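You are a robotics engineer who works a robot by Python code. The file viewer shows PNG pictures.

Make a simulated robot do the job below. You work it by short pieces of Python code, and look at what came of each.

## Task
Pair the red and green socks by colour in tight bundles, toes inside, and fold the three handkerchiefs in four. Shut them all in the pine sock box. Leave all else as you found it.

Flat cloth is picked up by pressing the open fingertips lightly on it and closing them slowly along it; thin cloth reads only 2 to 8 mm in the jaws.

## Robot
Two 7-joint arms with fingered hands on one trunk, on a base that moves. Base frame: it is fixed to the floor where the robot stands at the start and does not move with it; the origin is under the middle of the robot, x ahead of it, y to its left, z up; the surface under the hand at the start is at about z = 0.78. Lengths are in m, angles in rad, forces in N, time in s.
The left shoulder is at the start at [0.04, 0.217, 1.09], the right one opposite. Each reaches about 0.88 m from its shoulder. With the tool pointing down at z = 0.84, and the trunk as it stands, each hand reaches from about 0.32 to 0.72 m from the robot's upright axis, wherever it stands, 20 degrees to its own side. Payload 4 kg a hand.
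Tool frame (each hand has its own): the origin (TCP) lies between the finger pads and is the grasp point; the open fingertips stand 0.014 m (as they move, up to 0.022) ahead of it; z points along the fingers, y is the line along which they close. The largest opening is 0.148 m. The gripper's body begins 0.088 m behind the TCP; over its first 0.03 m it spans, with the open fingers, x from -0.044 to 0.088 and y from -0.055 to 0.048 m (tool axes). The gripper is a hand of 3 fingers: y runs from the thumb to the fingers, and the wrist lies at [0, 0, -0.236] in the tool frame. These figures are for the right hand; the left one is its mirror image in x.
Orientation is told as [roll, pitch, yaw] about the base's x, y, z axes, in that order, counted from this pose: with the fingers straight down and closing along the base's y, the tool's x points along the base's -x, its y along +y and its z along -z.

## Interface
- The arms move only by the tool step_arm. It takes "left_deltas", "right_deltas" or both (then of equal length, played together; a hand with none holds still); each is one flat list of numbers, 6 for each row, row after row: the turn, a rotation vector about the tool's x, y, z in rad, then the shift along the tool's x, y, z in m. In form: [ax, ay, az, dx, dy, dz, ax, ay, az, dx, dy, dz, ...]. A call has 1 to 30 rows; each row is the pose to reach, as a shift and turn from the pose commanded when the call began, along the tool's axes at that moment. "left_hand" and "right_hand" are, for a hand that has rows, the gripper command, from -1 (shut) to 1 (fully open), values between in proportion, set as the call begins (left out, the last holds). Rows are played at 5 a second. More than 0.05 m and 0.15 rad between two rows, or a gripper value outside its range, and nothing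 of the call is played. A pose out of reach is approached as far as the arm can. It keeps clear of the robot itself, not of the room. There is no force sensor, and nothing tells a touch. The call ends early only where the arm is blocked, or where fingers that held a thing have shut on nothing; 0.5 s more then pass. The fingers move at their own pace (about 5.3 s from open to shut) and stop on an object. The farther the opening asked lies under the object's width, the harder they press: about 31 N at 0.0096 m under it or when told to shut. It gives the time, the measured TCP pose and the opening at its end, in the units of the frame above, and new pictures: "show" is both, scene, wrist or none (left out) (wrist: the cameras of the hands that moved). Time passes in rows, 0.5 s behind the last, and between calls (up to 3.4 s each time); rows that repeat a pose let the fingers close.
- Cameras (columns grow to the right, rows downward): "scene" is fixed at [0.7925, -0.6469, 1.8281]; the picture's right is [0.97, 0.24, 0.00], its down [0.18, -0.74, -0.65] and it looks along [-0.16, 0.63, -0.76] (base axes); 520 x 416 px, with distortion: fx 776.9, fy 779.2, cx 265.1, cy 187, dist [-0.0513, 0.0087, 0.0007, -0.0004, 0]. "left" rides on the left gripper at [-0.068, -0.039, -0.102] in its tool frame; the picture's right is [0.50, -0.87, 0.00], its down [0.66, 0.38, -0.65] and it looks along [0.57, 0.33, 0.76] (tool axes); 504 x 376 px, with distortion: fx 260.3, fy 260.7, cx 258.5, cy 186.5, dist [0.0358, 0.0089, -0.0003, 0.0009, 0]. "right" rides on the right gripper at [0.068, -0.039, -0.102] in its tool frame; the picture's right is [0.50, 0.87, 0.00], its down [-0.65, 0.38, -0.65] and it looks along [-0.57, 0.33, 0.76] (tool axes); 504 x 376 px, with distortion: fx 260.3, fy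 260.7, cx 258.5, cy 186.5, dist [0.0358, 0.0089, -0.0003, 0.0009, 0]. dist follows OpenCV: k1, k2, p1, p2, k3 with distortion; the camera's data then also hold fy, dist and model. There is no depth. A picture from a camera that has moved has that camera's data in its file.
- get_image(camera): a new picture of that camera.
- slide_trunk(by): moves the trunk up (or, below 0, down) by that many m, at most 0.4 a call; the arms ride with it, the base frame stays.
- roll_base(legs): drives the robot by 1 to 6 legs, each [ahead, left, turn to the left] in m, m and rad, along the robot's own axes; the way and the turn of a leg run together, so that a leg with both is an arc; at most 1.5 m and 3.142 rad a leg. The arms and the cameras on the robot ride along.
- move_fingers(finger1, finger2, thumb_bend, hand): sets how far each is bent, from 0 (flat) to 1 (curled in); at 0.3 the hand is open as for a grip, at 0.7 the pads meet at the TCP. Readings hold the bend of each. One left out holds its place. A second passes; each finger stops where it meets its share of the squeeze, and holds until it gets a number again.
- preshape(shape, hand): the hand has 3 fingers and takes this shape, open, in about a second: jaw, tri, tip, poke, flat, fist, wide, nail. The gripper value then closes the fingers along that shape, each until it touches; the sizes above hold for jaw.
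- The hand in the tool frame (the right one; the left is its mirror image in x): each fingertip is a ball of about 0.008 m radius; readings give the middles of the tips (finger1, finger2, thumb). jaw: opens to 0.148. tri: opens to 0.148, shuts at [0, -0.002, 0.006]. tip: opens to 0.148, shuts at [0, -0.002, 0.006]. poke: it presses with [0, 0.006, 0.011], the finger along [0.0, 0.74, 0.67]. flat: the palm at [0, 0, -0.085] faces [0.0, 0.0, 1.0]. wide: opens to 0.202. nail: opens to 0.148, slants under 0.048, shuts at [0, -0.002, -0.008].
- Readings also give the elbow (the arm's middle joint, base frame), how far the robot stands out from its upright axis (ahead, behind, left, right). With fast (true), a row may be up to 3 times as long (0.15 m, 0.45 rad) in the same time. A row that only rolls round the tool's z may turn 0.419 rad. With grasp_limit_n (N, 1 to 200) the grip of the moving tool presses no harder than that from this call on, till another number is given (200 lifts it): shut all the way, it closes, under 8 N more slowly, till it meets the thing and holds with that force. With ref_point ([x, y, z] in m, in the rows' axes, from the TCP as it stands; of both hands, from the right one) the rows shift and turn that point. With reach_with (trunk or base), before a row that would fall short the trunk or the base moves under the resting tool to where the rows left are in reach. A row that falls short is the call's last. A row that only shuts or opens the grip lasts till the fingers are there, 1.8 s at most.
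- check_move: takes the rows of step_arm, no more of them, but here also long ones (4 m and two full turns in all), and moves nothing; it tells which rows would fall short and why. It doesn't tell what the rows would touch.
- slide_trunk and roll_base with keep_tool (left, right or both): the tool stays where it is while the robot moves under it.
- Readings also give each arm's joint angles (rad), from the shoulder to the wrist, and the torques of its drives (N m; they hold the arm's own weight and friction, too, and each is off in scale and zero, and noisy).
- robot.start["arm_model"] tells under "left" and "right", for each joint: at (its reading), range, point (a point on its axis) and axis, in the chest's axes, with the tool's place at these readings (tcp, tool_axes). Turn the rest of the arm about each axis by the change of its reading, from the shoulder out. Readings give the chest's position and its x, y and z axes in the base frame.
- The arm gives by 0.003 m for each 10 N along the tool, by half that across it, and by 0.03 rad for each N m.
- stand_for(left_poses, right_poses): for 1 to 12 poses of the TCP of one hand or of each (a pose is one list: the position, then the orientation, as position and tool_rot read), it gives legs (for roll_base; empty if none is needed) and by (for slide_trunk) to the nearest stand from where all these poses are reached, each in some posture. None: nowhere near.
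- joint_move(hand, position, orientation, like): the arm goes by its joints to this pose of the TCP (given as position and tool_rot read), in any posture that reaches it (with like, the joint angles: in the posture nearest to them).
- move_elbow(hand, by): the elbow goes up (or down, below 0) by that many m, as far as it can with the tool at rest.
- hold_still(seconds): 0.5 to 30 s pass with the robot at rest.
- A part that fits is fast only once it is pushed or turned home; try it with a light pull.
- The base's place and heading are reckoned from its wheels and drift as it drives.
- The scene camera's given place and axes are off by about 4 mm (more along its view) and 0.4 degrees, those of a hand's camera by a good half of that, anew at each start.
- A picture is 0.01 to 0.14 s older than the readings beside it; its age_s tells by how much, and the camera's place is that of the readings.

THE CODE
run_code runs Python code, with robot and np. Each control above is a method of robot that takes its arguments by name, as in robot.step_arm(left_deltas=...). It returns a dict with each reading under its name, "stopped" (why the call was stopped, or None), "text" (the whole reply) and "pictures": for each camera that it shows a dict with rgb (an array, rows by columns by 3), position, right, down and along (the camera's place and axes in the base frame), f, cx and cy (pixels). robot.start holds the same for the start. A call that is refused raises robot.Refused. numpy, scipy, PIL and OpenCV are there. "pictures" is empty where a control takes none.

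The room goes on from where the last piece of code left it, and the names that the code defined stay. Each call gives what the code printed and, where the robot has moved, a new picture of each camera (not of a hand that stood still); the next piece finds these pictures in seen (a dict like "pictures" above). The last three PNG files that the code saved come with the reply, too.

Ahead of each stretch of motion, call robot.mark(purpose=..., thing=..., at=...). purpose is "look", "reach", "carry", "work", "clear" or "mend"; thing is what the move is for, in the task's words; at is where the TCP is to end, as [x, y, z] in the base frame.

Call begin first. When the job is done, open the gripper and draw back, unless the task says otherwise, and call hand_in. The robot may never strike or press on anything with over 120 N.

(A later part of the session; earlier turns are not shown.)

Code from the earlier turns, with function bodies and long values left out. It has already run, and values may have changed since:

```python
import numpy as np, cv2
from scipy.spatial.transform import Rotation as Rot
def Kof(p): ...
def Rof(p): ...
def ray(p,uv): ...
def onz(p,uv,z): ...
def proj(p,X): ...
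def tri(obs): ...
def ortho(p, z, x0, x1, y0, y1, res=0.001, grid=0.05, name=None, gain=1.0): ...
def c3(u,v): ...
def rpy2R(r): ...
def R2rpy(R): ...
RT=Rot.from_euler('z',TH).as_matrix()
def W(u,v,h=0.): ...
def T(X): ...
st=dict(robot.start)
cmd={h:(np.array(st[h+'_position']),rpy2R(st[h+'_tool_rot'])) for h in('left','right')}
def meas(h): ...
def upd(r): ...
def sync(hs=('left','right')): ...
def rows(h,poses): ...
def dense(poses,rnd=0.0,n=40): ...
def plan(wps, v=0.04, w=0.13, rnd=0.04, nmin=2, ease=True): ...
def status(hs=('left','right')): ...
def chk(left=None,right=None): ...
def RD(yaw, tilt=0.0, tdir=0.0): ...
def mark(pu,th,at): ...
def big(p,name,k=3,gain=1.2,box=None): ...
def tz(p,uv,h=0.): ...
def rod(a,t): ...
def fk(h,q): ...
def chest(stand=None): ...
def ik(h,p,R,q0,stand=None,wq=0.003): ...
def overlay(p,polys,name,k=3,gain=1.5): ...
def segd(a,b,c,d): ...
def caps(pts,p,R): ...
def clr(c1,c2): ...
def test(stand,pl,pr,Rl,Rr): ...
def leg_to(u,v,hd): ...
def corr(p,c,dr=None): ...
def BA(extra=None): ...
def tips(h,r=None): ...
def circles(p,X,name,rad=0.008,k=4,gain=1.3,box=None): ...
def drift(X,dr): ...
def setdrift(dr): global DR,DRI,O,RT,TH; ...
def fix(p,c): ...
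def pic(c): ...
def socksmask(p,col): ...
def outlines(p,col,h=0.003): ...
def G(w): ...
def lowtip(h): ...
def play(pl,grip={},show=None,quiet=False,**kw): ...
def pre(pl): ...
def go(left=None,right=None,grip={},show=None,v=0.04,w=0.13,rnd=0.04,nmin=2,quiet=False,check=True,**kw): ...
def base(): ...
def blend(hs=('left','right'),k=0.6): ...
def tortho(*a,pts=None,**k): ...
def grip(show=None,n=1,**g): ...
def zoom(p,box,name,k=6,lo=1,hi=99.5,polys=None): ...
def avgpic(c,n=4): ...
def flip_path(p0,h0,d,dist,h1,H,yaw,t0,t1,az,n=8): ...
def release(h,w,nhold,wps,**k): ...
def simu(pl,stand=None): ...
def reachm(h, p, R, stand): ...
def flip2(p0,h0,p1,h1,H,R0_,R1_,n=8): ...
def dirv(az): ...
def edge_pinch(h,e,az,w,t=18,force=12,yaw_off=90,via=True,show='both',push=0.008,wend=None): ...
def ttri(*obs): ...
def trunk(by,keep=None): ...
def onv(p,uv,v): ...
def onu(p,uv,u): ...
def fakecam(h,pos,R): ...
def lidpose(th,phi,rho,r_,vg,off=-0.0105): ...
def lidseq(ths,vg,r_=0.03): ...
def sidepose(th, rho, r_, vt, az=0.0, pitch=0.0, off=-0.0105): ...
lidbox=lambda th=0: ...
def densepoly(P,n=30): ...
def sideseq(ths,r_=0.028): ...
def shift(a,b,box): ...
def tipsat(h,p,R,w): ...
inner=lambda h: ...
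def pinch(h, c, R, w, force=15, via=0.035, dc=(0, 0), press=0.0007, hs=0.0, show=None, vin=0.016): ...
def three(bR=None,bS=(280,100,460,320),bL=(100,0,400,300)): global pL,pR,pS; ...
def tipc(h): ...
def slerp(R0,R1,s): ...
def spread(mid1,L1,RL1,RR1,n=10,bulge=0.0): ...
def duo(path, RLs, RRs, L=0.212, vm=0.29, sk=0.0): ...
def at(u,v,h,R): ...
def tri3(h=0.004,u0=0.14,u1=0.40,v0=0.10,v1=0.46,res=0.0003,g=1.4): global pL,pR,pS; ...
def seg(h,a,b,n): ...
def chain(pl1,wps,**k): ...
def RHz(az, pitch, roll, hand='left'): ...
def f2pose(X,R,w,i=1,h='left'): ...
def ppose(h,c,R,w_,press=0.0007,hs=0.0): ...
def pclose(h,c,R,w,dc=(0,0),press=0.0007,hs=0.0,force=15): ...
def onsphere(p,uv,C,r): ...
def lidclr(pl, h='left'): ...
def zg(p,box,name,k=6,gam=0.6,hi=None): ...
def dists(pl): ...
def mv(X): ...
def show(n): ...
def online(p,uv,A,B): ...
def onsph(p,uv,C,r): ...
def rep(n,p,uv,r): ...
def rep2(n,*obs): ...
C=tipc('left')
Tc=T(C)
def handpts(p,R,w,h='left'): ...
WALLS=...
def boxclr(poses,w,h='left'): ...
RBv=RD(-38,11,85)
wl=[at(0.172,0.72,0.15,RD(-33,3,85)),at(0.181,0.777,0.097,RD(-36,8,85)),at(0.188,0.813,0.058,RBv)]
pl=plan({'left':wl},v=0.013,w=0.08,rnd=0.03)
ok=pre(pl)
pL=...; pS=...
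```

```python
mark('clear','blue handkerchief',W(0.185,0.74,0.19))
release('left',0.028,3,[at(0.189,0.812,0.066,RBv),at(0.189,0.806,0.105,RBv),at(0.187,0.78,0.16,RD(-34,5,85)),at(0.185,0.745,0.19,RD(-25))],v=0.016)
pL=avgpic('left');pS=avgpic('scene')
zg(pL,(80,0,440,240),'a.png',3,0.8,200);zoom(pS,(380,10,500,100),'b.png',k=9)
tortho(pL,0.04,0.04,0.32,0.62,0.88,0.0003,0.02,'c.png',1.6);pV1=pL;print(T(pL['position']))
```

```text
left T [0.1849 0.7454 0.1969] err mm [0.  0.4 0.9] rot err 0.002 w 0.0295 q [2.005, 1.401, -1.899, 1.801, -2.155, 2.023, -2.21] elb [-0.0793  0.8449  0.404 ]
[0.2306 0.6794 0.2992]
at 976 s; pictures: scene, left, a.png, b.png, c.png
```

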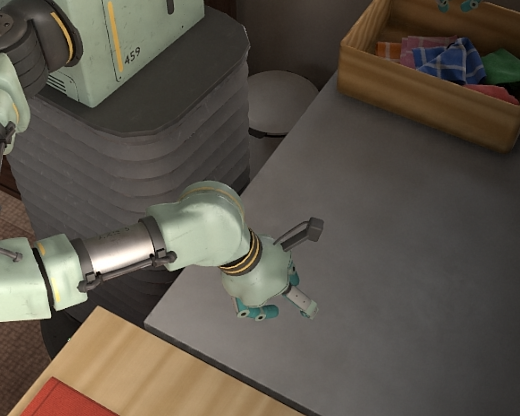

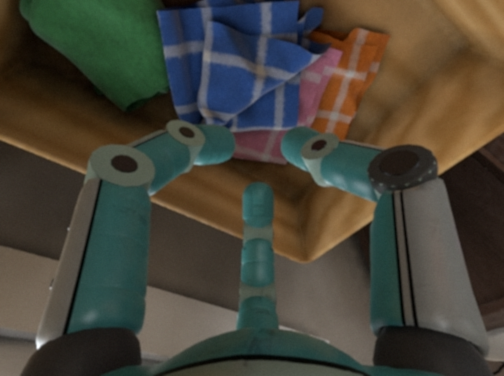

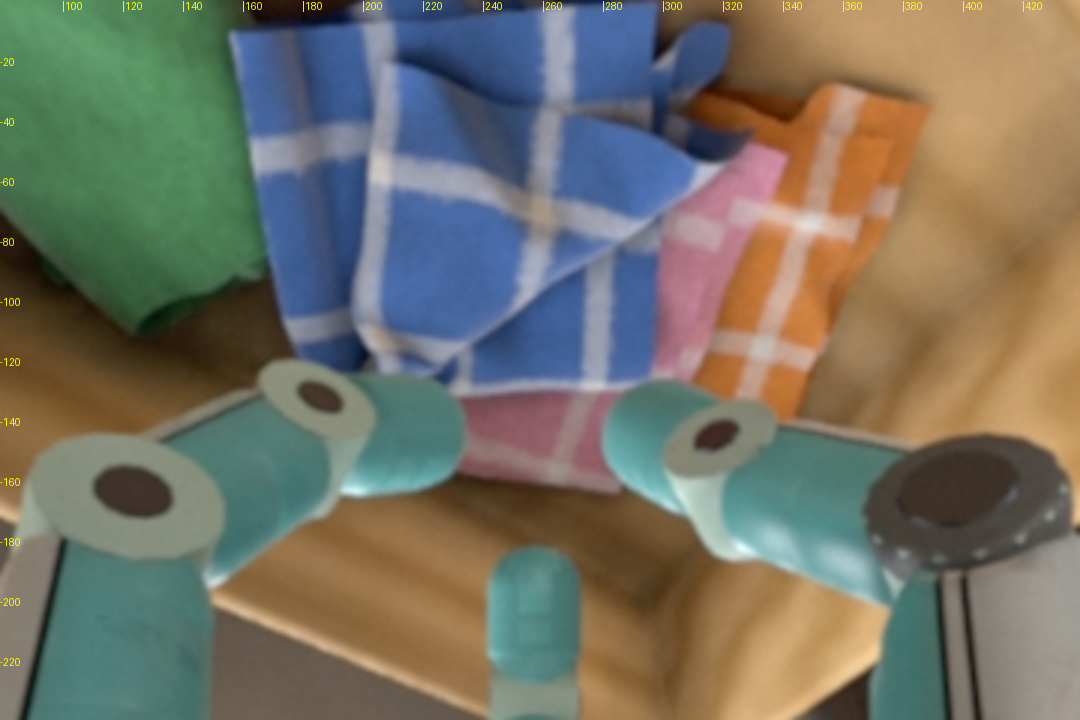

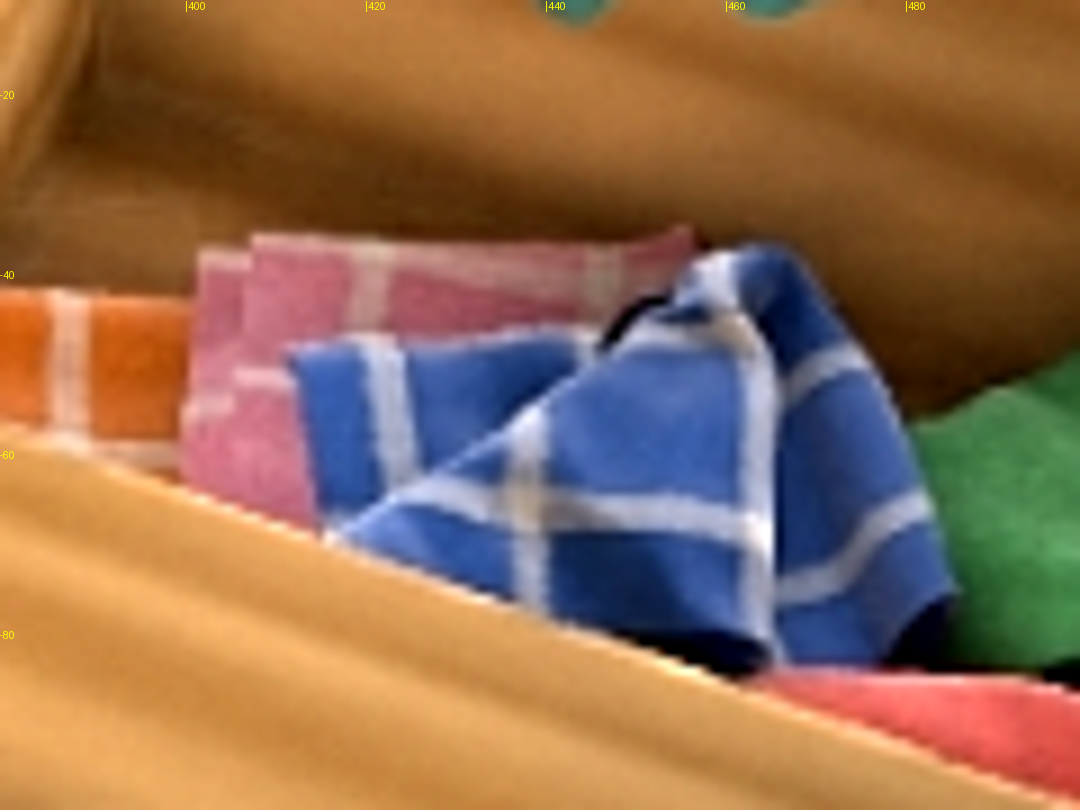

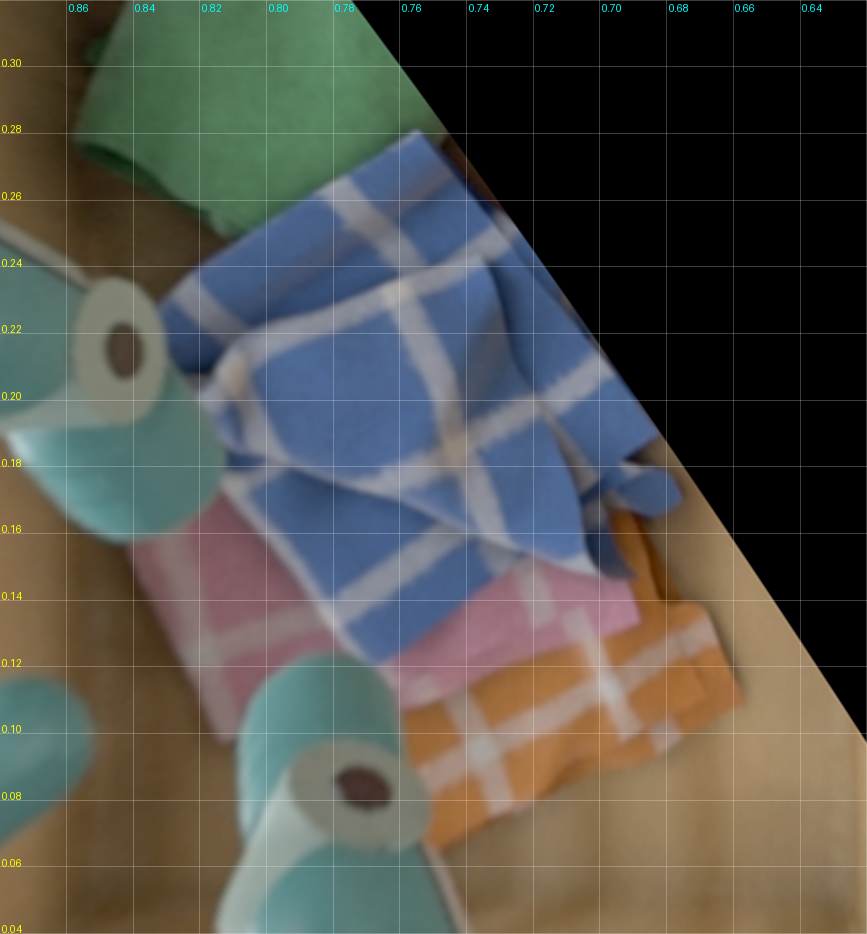

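```python
PP={}
for n,a,b in [('L end',(208,22),(464,80.5)),('L x2',(206,56),(463.5,68)),('L x1',(203,112),(461,46)),('6 x',(259,71),(438,66)),('6 st end',(261,37),(439,77.5)),('6 fold x',(254,101),(438,55)),('6 tip',(314,56),(416.5,69)),('R end',(297,126),(412,49)),('R x2',(277,128),(421,47.5)),('F end',(156,10),(485,75)),('F x2',(163,51),(482,65.5)),('F x1',(175,110),(474,49))]:
    print(n,end=' ');PP[n]=ttri((pL,a),(pS,b))
zg(pL,(140,0,340,140),'a.png',6,0.8,170)
```

```text
L end [0.2433 0.739  0.0315] [array([0.2, 0.1]), array([0.1, 0. ])]
L x2 [0.2323 0.7604 0.0428] [array([0.3, 0.1]), array([0.1, 0. ])]
L x1 [0.2105 0.8002 0.0606] [array([1.7, 0.6]), array([0.8, 0.1])]
6 x [0.1854 0.7441 0.0399] [array([0.2, 0.1]), array([0.1, 0. ])]
6 st end [0.1984 0.7213 0.0326] [array([0.9, 0.6]), array([0.5, 0.1])]
6 fold x [0.1746 0.7686 0.0458] [array([-0., -0.]), array([-0., -0.])]
6 tip [0.1544 0.7042 0.0487] [array([0.1, 0.1]), array([0., 0.])]
R end [0.1198 0.7666 0.0405] [array([-0.3, -0.3]), array([-0.2, -0.2])]
R x2 [0.1344 0.7818 0.0386] [array([0.4, 0.4]), array([0.2, 0.2])]
F end [0.2784 0.7507 0.0523] [array([0.8, 0.2]), array([ 0.3, -0. ])]
F x2 [0.2638 0.7753 0.0517] [array([0.6, 0.1]), array([ 0.3, -0. ])]
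F x1 [0.2334 0.8204 0.0485] [array([2. , 0.3]), array([ 1. , -0.1])]
at 976 s; pictures: a.png
```

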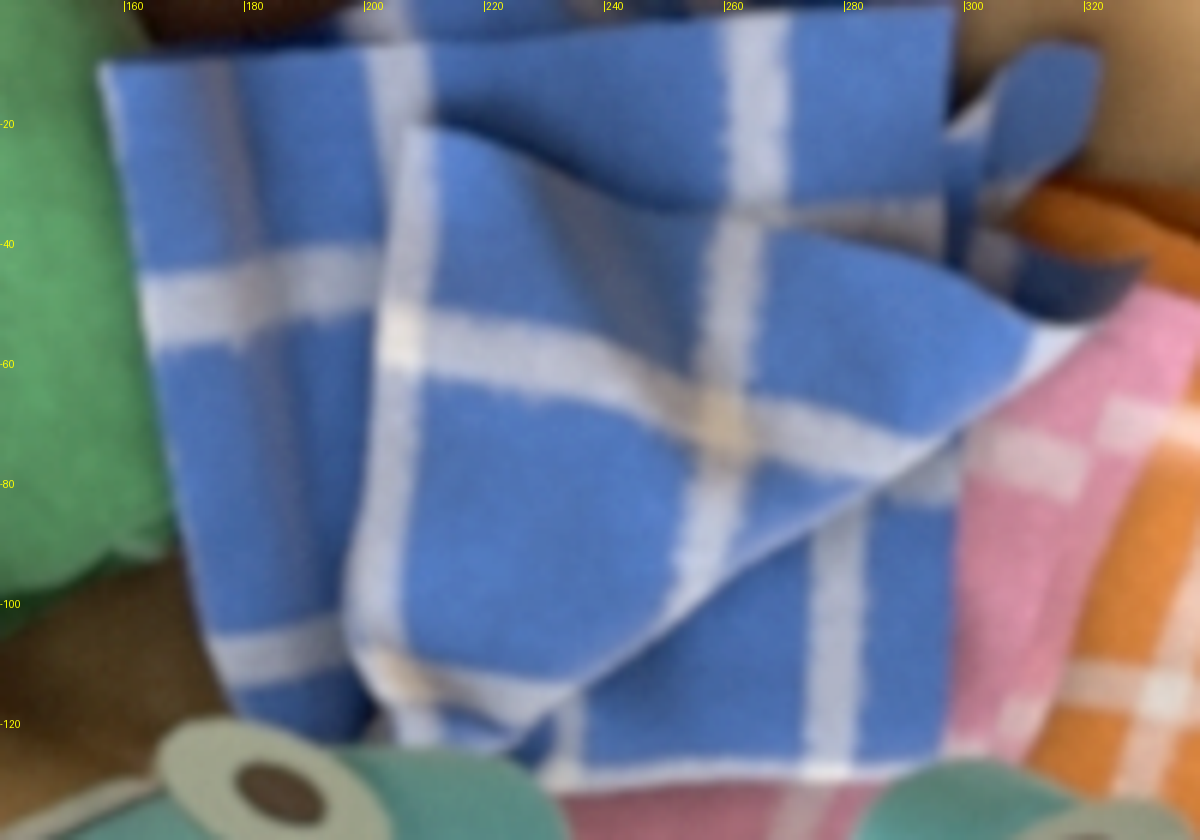

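```python
for n,a,b in [('4 st y46 near',(200,46),(469,75)),('4 st y46 b',(190,47),(474,72)),('4 st y46 c',(180,48),(477,68.5)),('4 st y107',(195,107),(468,52.5)),('4 st y107 b',(185,108),(471,50.5)),('6 st mid',(230,59),(452,66.5)),('6 st mid2',(218,57.5),(458,67.5)),('6 x1',(228,116),(449,46.5))]:
    print(n,end=' ');ttri((pL,a),(pS,b))
def prof(p1,pts1,p2,line2):
    pass
zg(pS,(440,30,495,90),'b.png',18,0.8,220)
```

```text
4 st y46 near [0.2434 0.7613 0.029 ] [array([-2.7, -0.9]), array([-1.3, -0.1])]
4 st y46 b [0.2504 0.7651 0.0368] [array([-3.2, -0.9]), array([-1.5, -0. ])]
4 st y46 c [0.2552 0.7675 0.0461] [array([-1.8, -0.4]), array([-0.8,  0. ])]
4 st y107 [0.2215 0.8109 0.0415] [array([-1.8, -0.5]), array([-0.9, -0.1])]
4 st y107 b [0.2276 0.8146 0.0463] [array([0.1, 0. ]), array([0.1, 0. ])]
6 st mid [0.2128 0.7488 0.0466] [array([1.2, 0.5]), array([0.6, 0.1])]
6 st mid2 [0.2228 0.7548 0.0441] [array([0.4, 0.2]), array([0.2, 0. ])]
6 x1 [0.1883 0.7926 0.0556] [array([1. , 0.5]), array([0.5, 0.2])]
at 976 s; pictures: b.png
```

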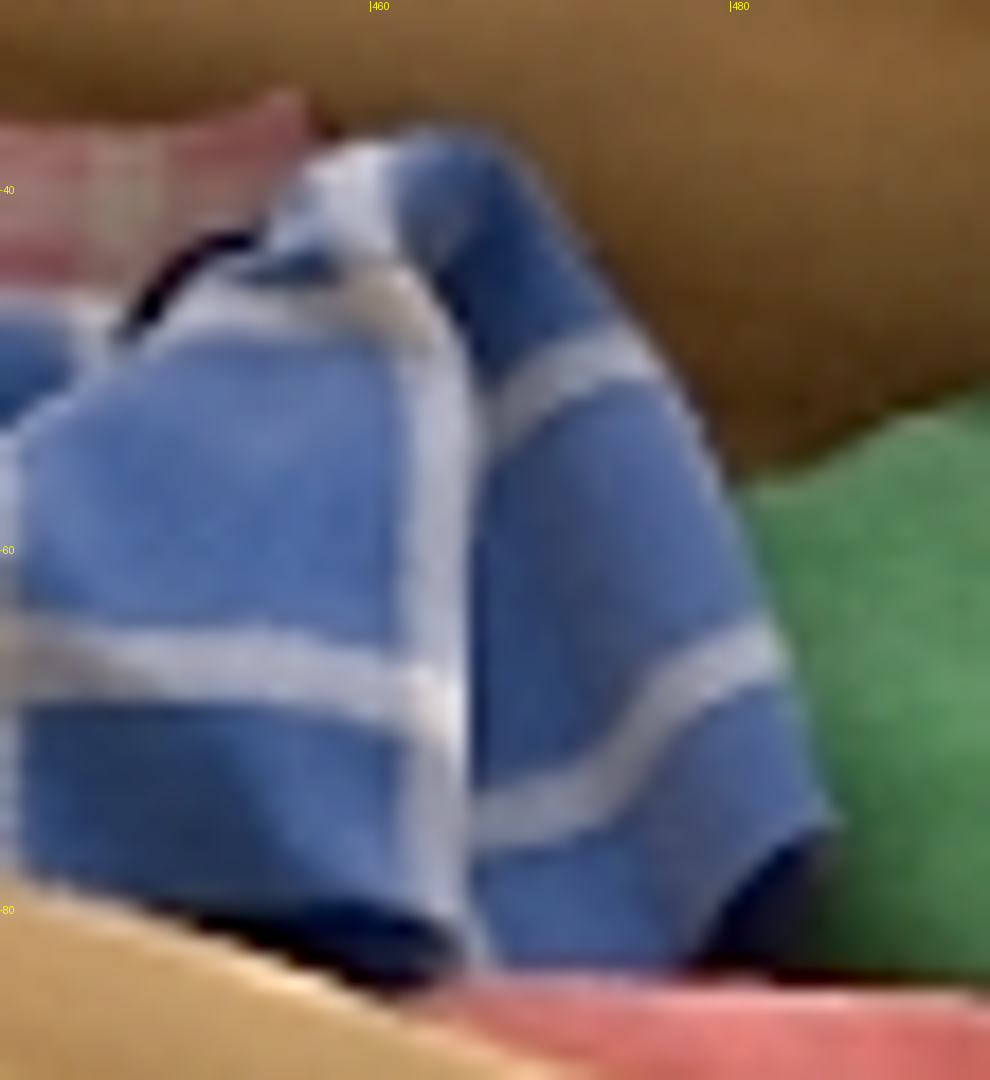

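```python
Rf=RD(-2,7,208);n_=np.array([0.883,0.469]);K=np.array([0.229,0.768])
c=K-0.011*n_;pg=at(*c,0.043,Rf);print(T(tipsat('left',*pg,0.032)))
wl=[at(c[0]+0.004,c[1]+0.001,0.09,Rf),pg]
pl=plan({'left':wl},v=0.017,w=0.08,rnd=0.025);ok=pre(pl);print(ok,len(pl['left']),boxclr(pl['left'],0.032))
if ok:
    mark('reach','blue handkerchief',pg[0]);play(pl,grip={'left':G(0.033)})
    pL=avgpic('left');pS=avgpic('scene')
    zg(pL,(100,0,420,280),'a.png',3,0.7,170);zoom(pS,(410,0,510,100),'b.png',k=9)
```

```text
[[0.2403 0.774  0.0401]
 [0.199  0.7756 0.0445]
 [0.2185 0.7389 0.0445]]
True 12 [109, 105, 98, 93, 86, 80, 73, 69, 66, 60, 54, 51]
left T [0.2206 0.7635 0.0496] err mm [0.7 0.1 0.6] rot err 0.005 w 0.0335 q [1.625, 1.232, -1.96, 1.442, -1.888, 1.583, -1.822] elb [-0.019   0.8195  0.369 ]
at 979 s; pictures: scene, left, a.png, b.png
```

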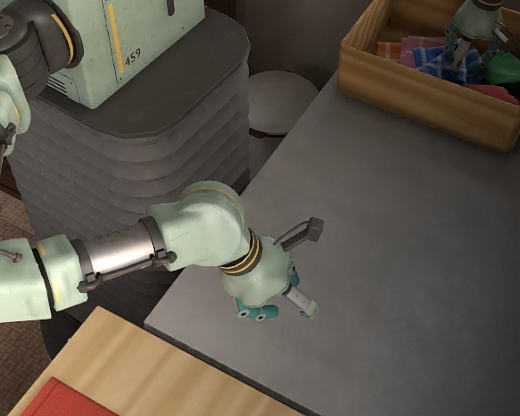

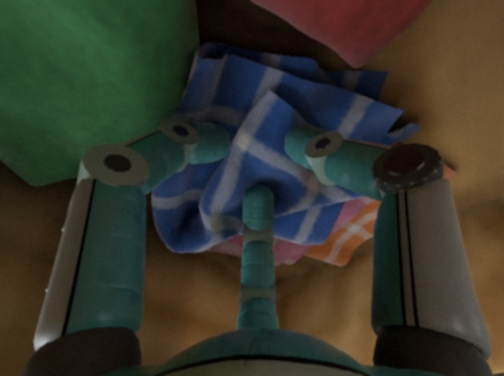

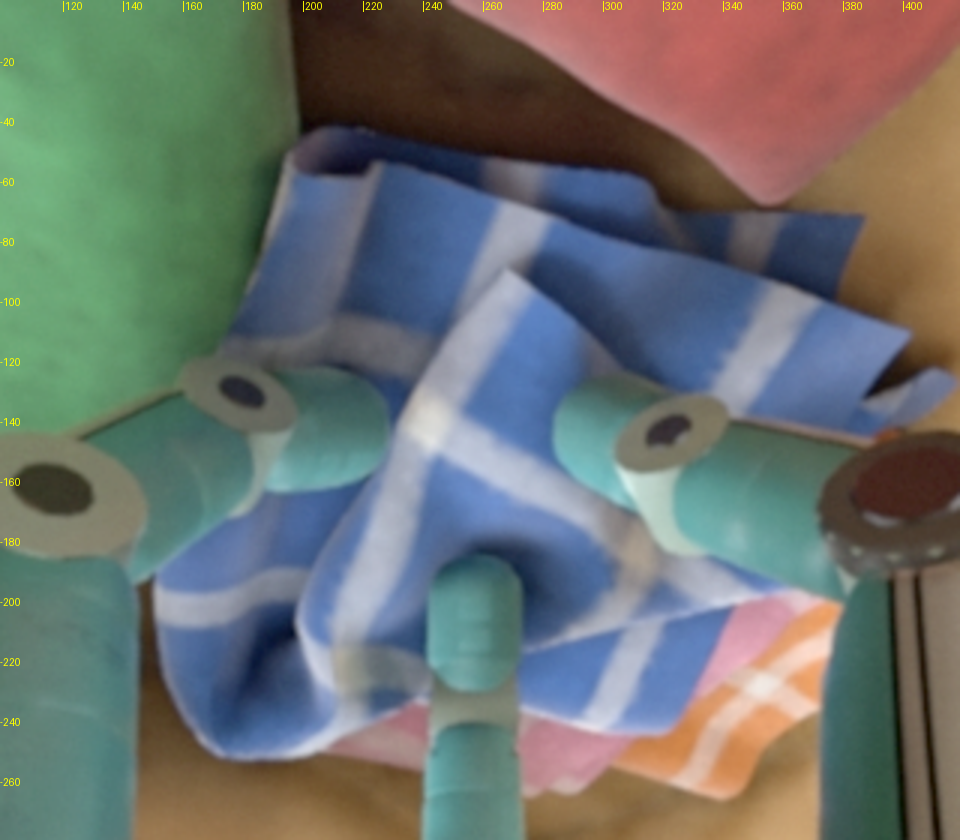

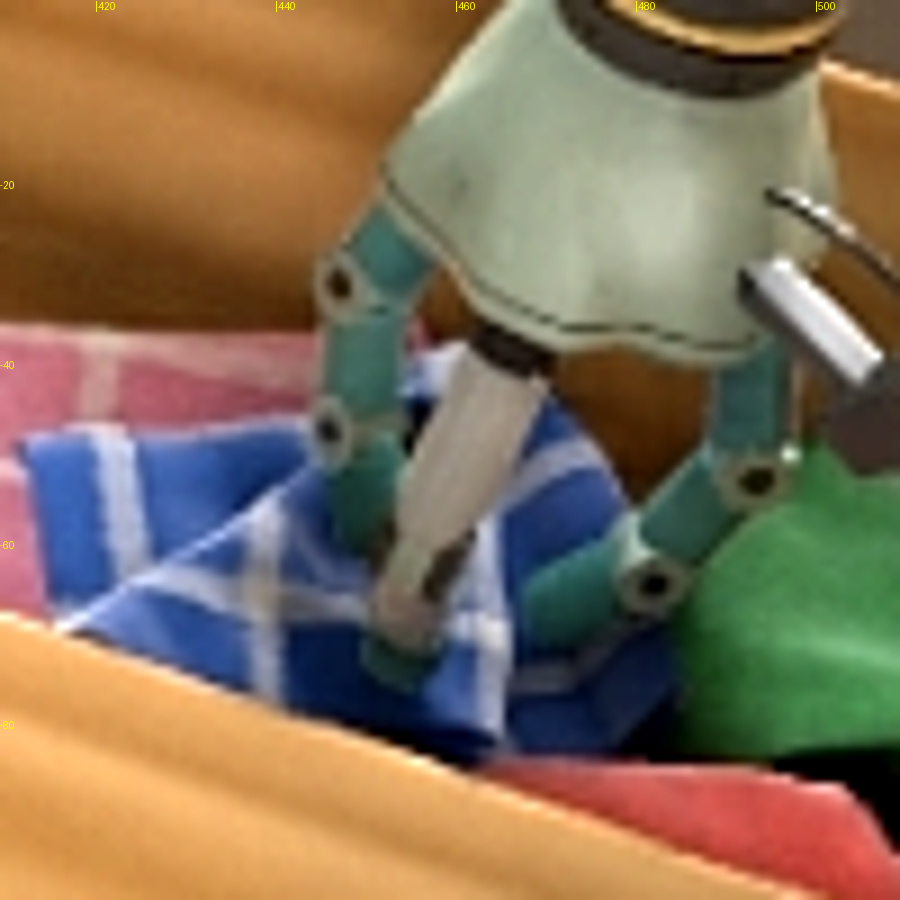

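```python
p0=cmd['left'][0];d=RT@np.array([0.0,0.0,-0.0045]);n=7
play({'left':[(p0+d*min(1,3*s),Rf) for s in np.linspace(1/n,1,n)]},grip={'left':-1},grasp_limit_n=12);print(st['left_fingertips'])
mark('work','blue handkerchief',W(0.21,0.768,0.07))
go(left=at(0.212,0.768,0.068,RD(-10,7,208)),v=0.01);print(st['left_fingertips'])
pL=avgpic('left');pS=avgpic('scene')
zg(pL,(100,0,420,280),'a.png',3,0.7,170);zoom(pS,(400,0,500,100),'b.png',k=9)
```

```text
left T [0.2202 0.7632 0.0454] err mm [ 0.2 -0.   0.9] rot err 0.005 w 0.0 q [1.614, 1.232, -1.96, 1.44, -1.885, 1.569, -1.817] elb [-0.018   0.8198  0.368 ]
[[-0.0057, 0.0043, 0.0078], [0.0043, 0.0043, 0.0088], [-0.0004, -0.0057, 0.0082]]
left T [0.2132 0.7686 0.0745] err mm [0.6 0.1 0.5] rot err 0.002 w 0.0 q [1.696, 1.272, -1.967, 1.484, -1.922, 1.658, -1.988] elb [-0.0313  0.8264  0.378 ]
[[-0.0079, 0.0043, 0.0065], [0.0055, 0.0042, 0.0071], [-0.0001, -0.007, 0.0076]]
at 983 s; pictures: scene, left, a.png, b.png
```

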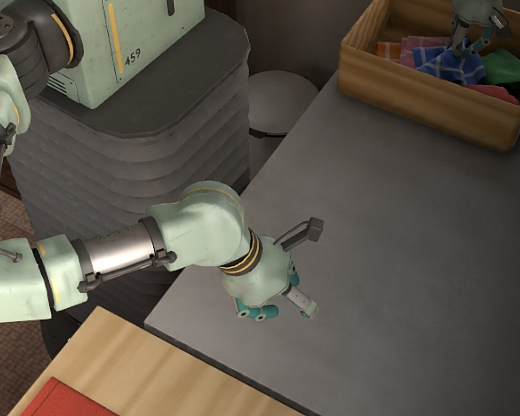

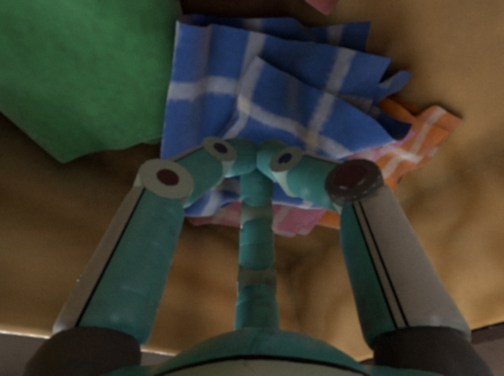

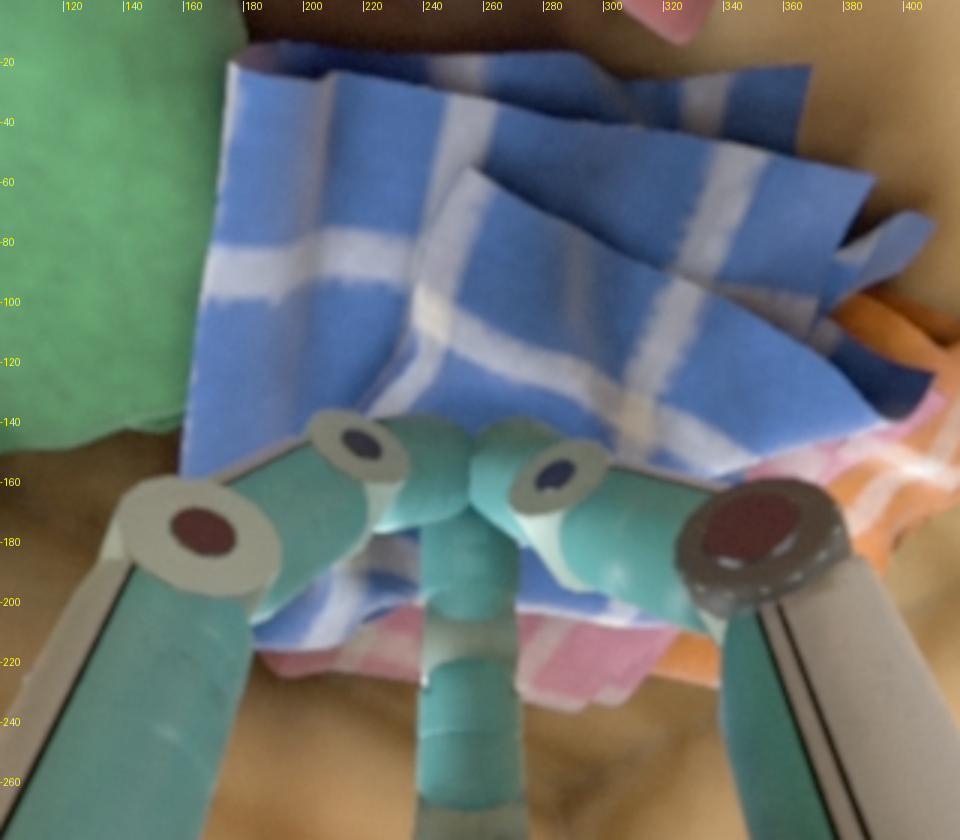

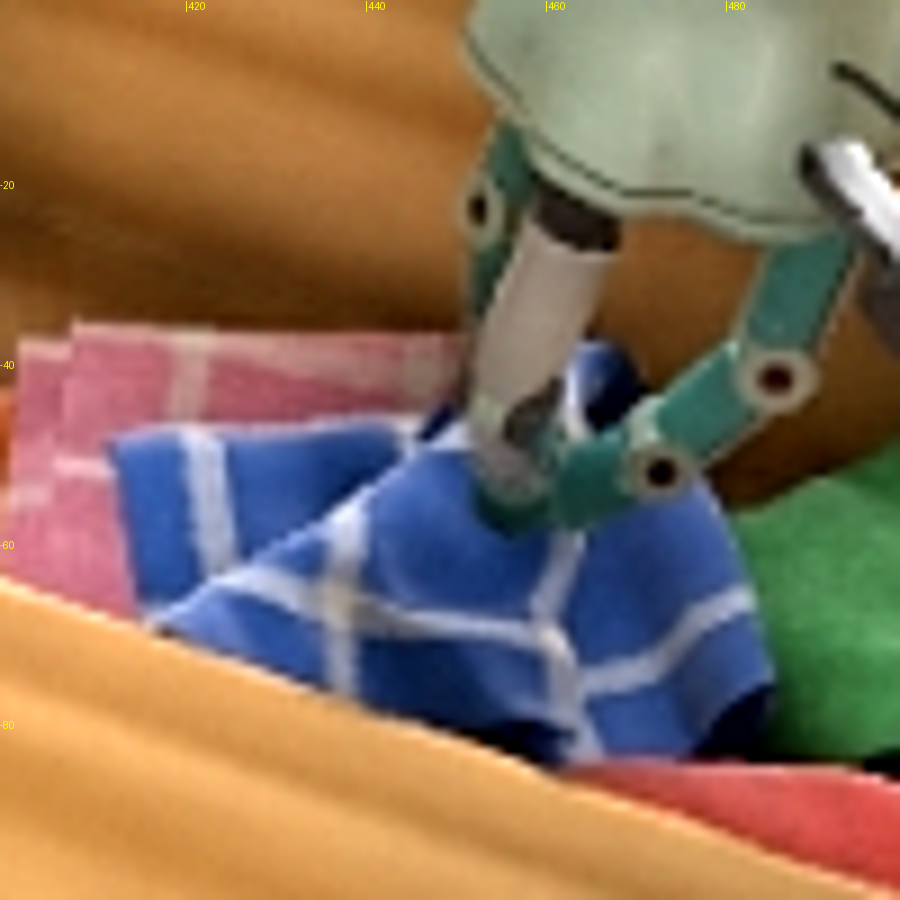

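```python
for n,a,b in [('L end',(256,55),(462,82)),('L x2',(243,104),(460,70)),('6 x',(311,140),(437,66)),('6 st end',(326,93),(437.5,77)),('6 mid',(277,122),(448,69)),('4 x',(237,87),(465,75)),('F x2',(168,91),(482,66)),('F end',(176,20),(485,76))]:
    print(n,end=' ');PP[n]=ttri((pL,a),(pS,b))
tortho(pL,0.036,0.08,0.32,0.64,0.88,0.0003,0.02,'c.png',1.8);pV2=pL
```

```text
L end [0.2407 0.7394 0.0255] [array([0.9, 1.3]), array([0.3, 0.2])]
L x2 [0.2278 0.7606 0.0339] [array([1.6, 2.9]), array([0.6, 0.6])]
6 x [0.1838 0.7441 0.0382] [array([0.4, 1.4]), array([0.2, 0.4])]
6 st end [0.1964 0.7223 0.0296] [array([1.8, 5. ]), array([0.9, 1.2])]
6 mid [0.2049 0.7537 0.0321] [array([0.8, 2. ]), array([0.4, 0.5])]
4 x [0.2384 0.7568 0.0306] [array([-0.7, -1.1]), array([-0.3, -0.2])]
F x2 [0.2635 0.7778 0.0481] [array([0.7, 0.6]), array([0.2, 0.1])]
F end [0.2785 0.7524 0.0482] [array([1. , 0.9]), array([0.2, 0.1])]
at 983 s; pictures: c.png
```

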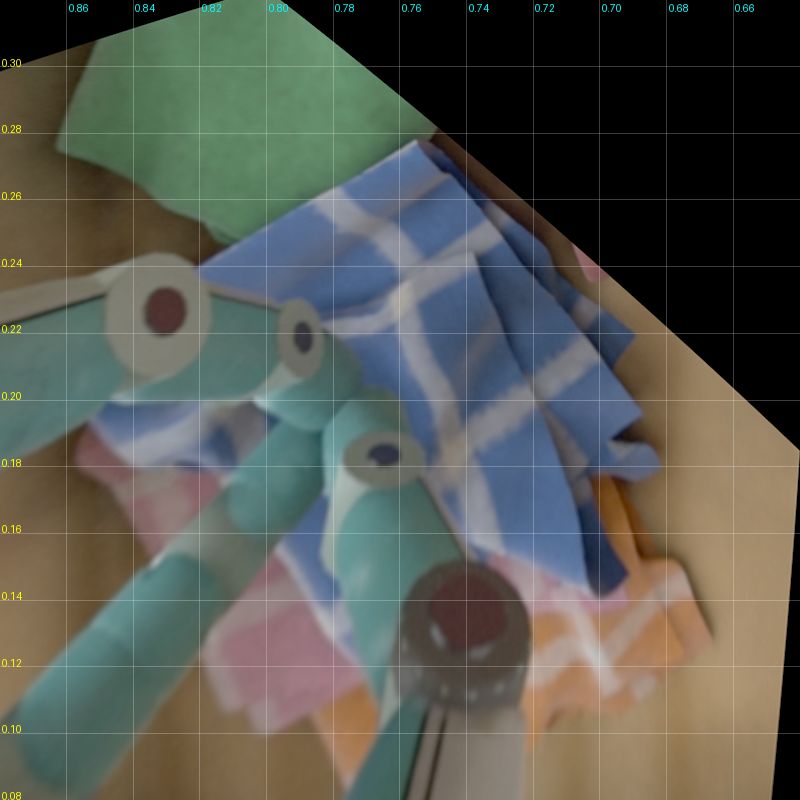

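```python
Rg=RD(-10,3,208)
pl1=plan({'left':[at(0.225,0.758,0.052,Rg),at(0.225,0.757,0.0355,Rg)]},v=0.012,w=0.1,rnd=0.008)
pl=chain(pl1,{'left':[at(0.203,0.754,0.037,RD(-20,3,200)),at(0.18,0.757,0.041,RD(-32,3,190))]},v=0.008,w=0.1,rnd=0.006)
ok=pre(pl);print(ok,len(pl['left']))
if ok:
    mark('work','blue handkerchief',W(0.18,0.757,0.041));play(pl)
    pL=avgpic('left');pS=avgpic('scene')
    zg(pL,(60,0,460,280),'a.png',3,0.7,170);zoom(pS,(390,0,500,100),'b.png',k=9)
```

```text
True 14
left T [0.1807 0.7568 0.0477] err mm [ 0.3 -0.4  0.7] rot err 0.004 w 0.0 q [1.651, 1.367, -1.974, 1.709, -2.018, 1.529, -2.155] elb [-0.0633  0.8401  0.369 ]
at 987 s; pictures: scene, left, a.png, b.png
```

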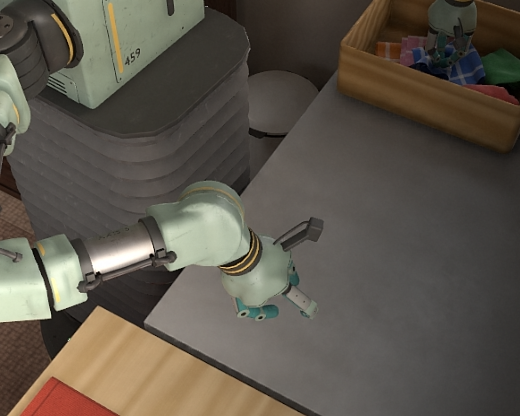

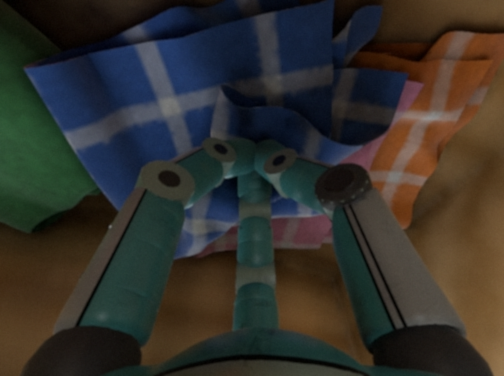

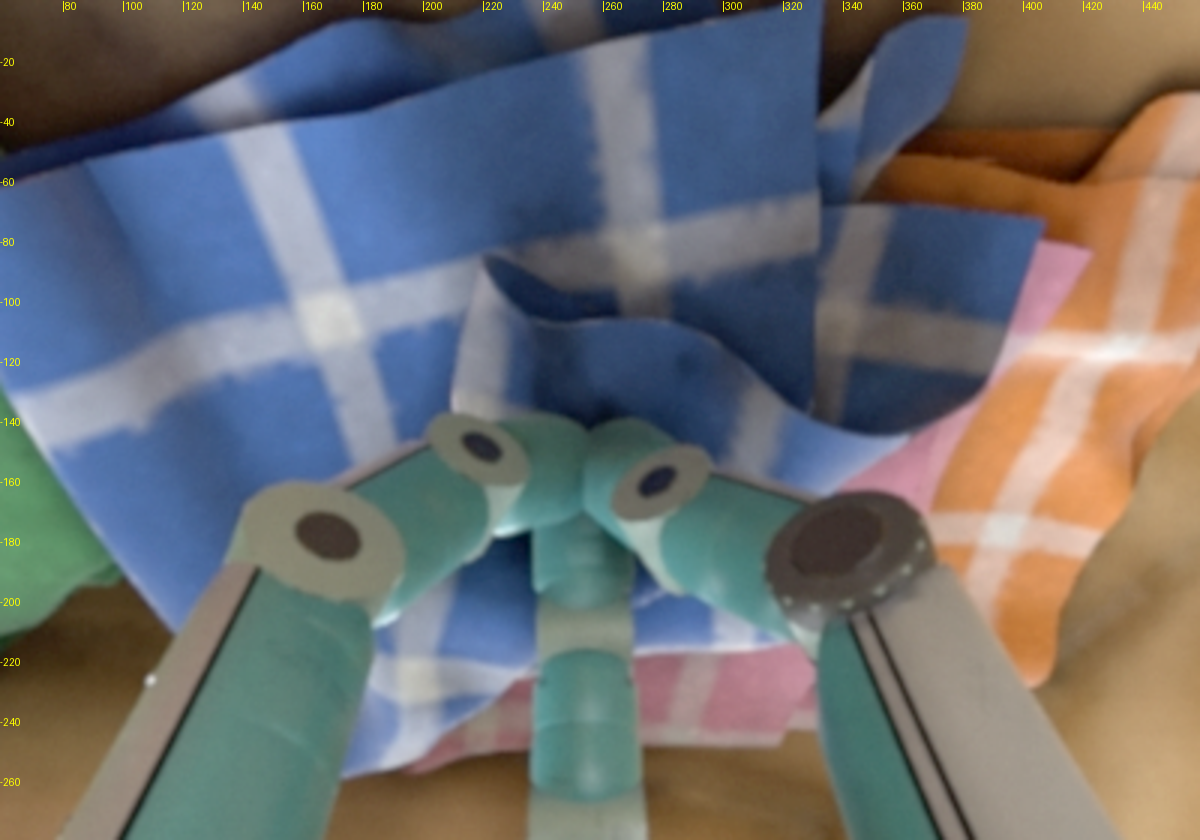

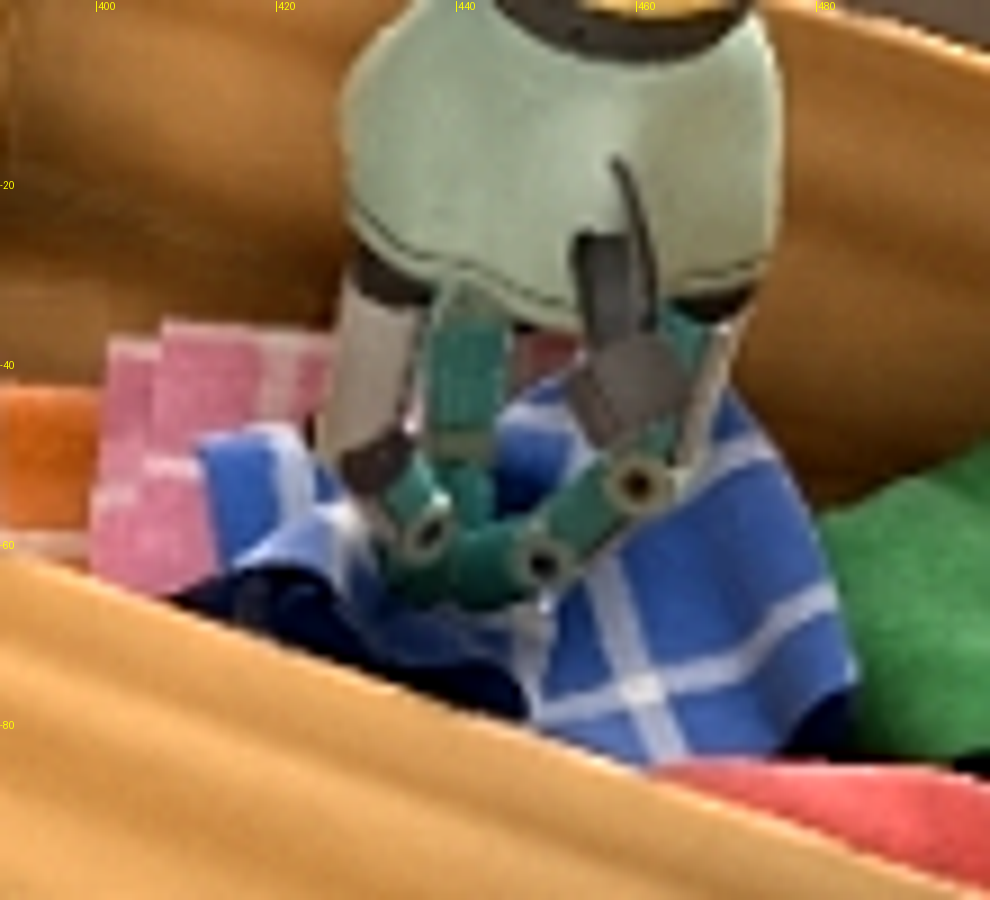

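```python
pl=plan({'left':[at(0.157,0.766,0.0425,RD(-44,3,170)),at(0.135,0.782,0.0435,RD(-56,3,150))]},v=0.008,w=0.1,rnd=0.006)
ok=pre(pl);print(ok,len(pl['left']),boxclr(pl['left'],0))
if ok:
    mark('work','blue handkerchief',W(0.135,0.782,0.0435));play(pl)
    pL=avgpic('left');pS=avgpic('scene')
    zg(pL,(20,0,460,280),'a.png',3,0.7,170);zoom(pS,(385,0,495,100),'b.png',k=9)
    tortho(pL,0.038,0.04,0.30,0.64,0.88,0.0003,0.02,'c.png',1.8)
```

```text
True 9 [48, 48, 48, 48, 47, 42, 38, 35, 33]
left T [0.1357 0.7821 0.0502] err mm [0.5 0.2 0.7] rot err 0.005 w 0.0 q [1.681, 1.504, -1.99, 1.829, -2.117, 1.574, -2.59] elb [-0.1111  0.8546  0.366 ]
at 989 s; pictures: scene, left, a.png, b.png, c.png
```

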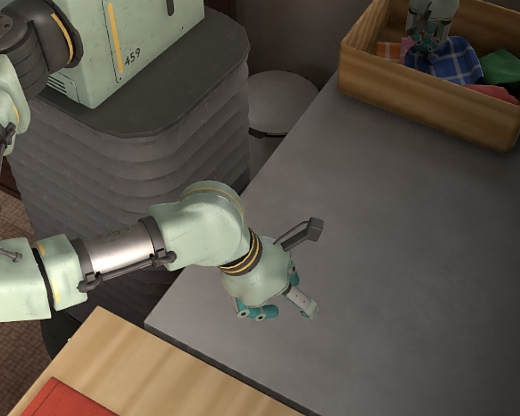

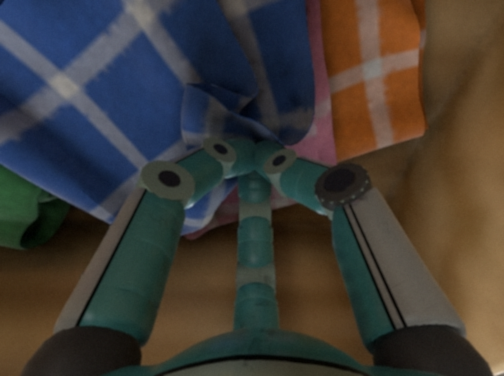

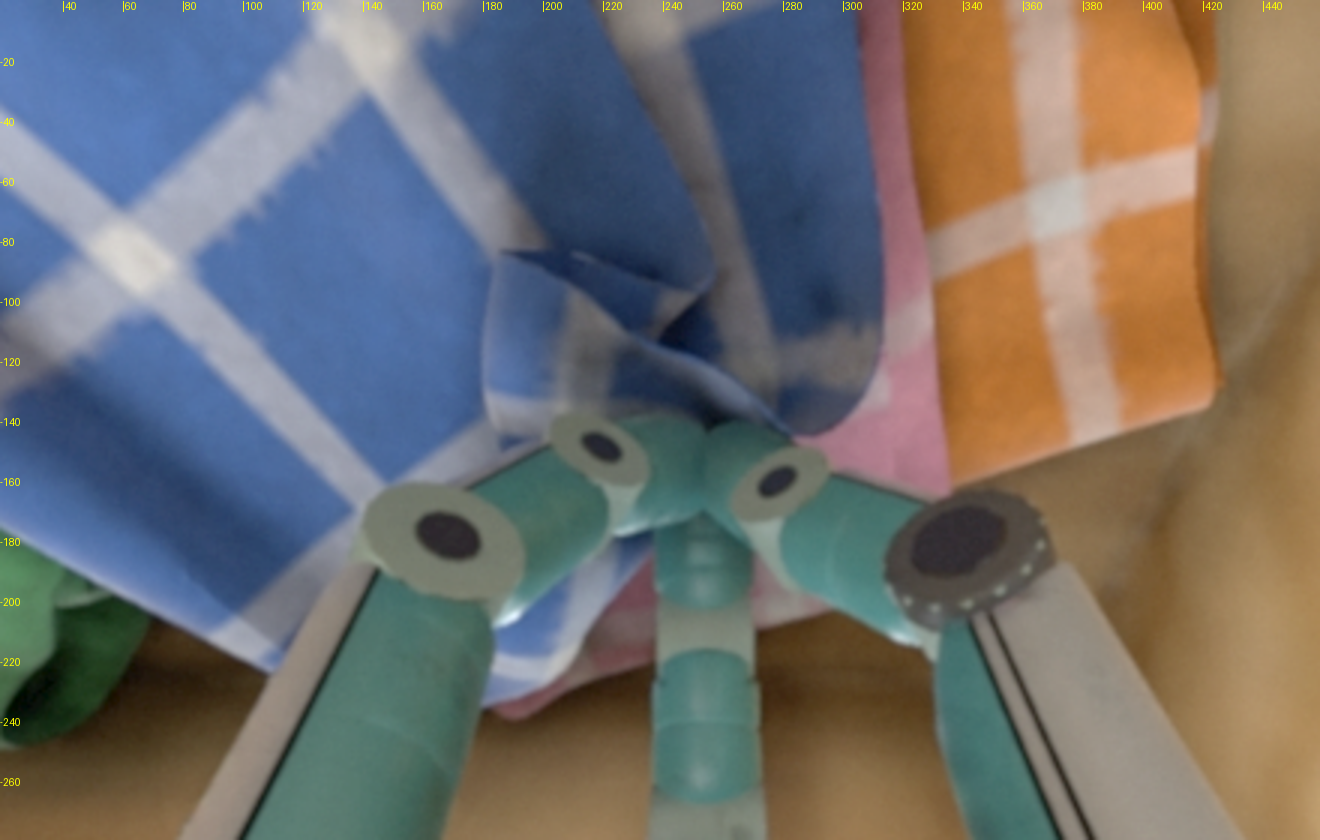

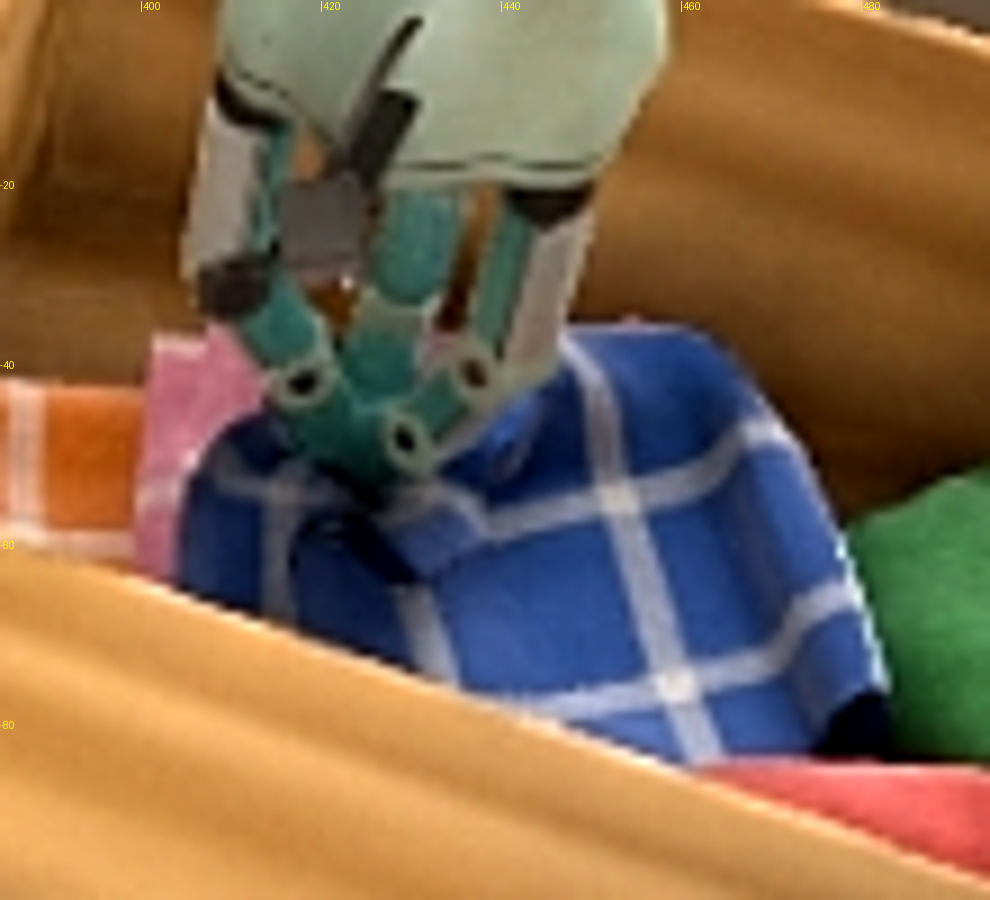

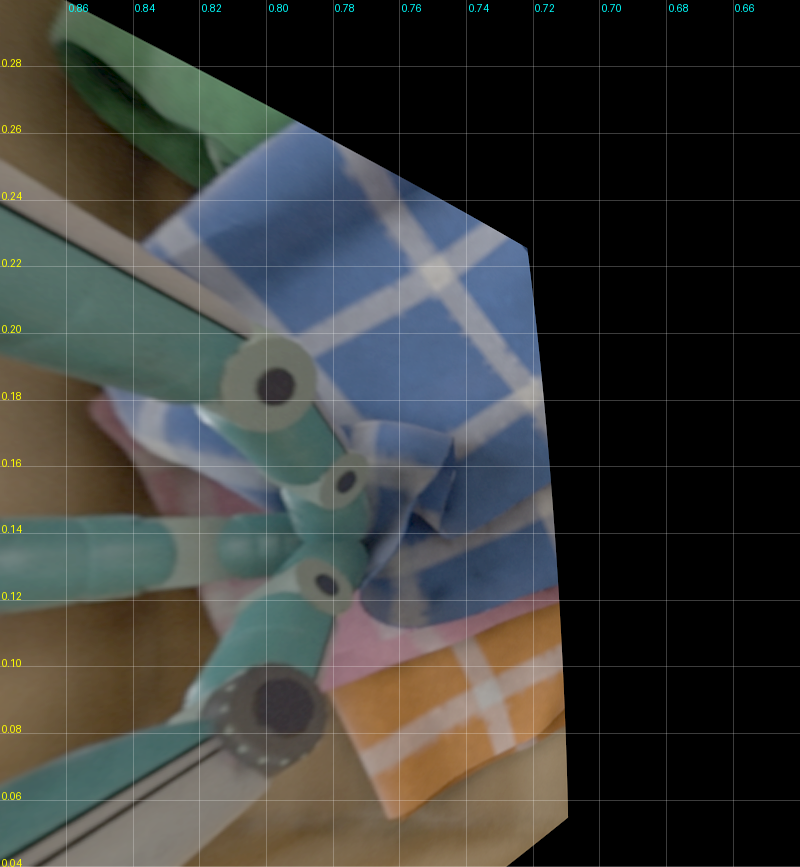

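```python
R_a=RD(-60,4,140)
pl1=plan({'left':[at(0.121,0.793,0.041,R_a),at(0.106,0.805,0.039,R_a)]},v=0.008,w=0.1,rnd=0.006)
pl=chain(pl1,{'left':[at(0.106,0.803,0.065,R_a),at(0.13,0.775,0.12,RD(-45,3,140)),at(0.15,0.745,0.16,RD(-30))]},v=0.02,w=0.1,rnd=0.02)
ok=pre(pl);print(ok,len(pl['left']),boxclr(pl['left'],0))
if ok and min(boxclr(pl['left'],0))>5:
    mark('work','blue handkerchief',W(0.106,0.805,0.039));play(pl)
    pL=avgpic('left');pS=avgpic('scene')
    zg(pL,(60,0,440,220),'a.png',3,0.7,170);zoom(pS,(385,10,495,100),'b.png',k=9)
    tortho(pL,0.036,0.04,0.30,0.64,0.88,0.0003,0.02,'c.png',1.8)
```

```text
True 17 [32, 29, 25, 20, 16, 13, 11, 12, 13, 18, 30, 44, 59, 76, 92, 104, 105]
left T [0.1502 0.7447 0.1669] err mm [ 0.1 -0.4  0.9] rot err 0.002 w 0.0 q [1.803, 1.503, -1.73, 1.936, -2.192, 1.997, -2.243] elb [-0.1098  0.8539  0.381 ]
at 993 s; pictures: scene, left, a.png, b.png, c.png
```

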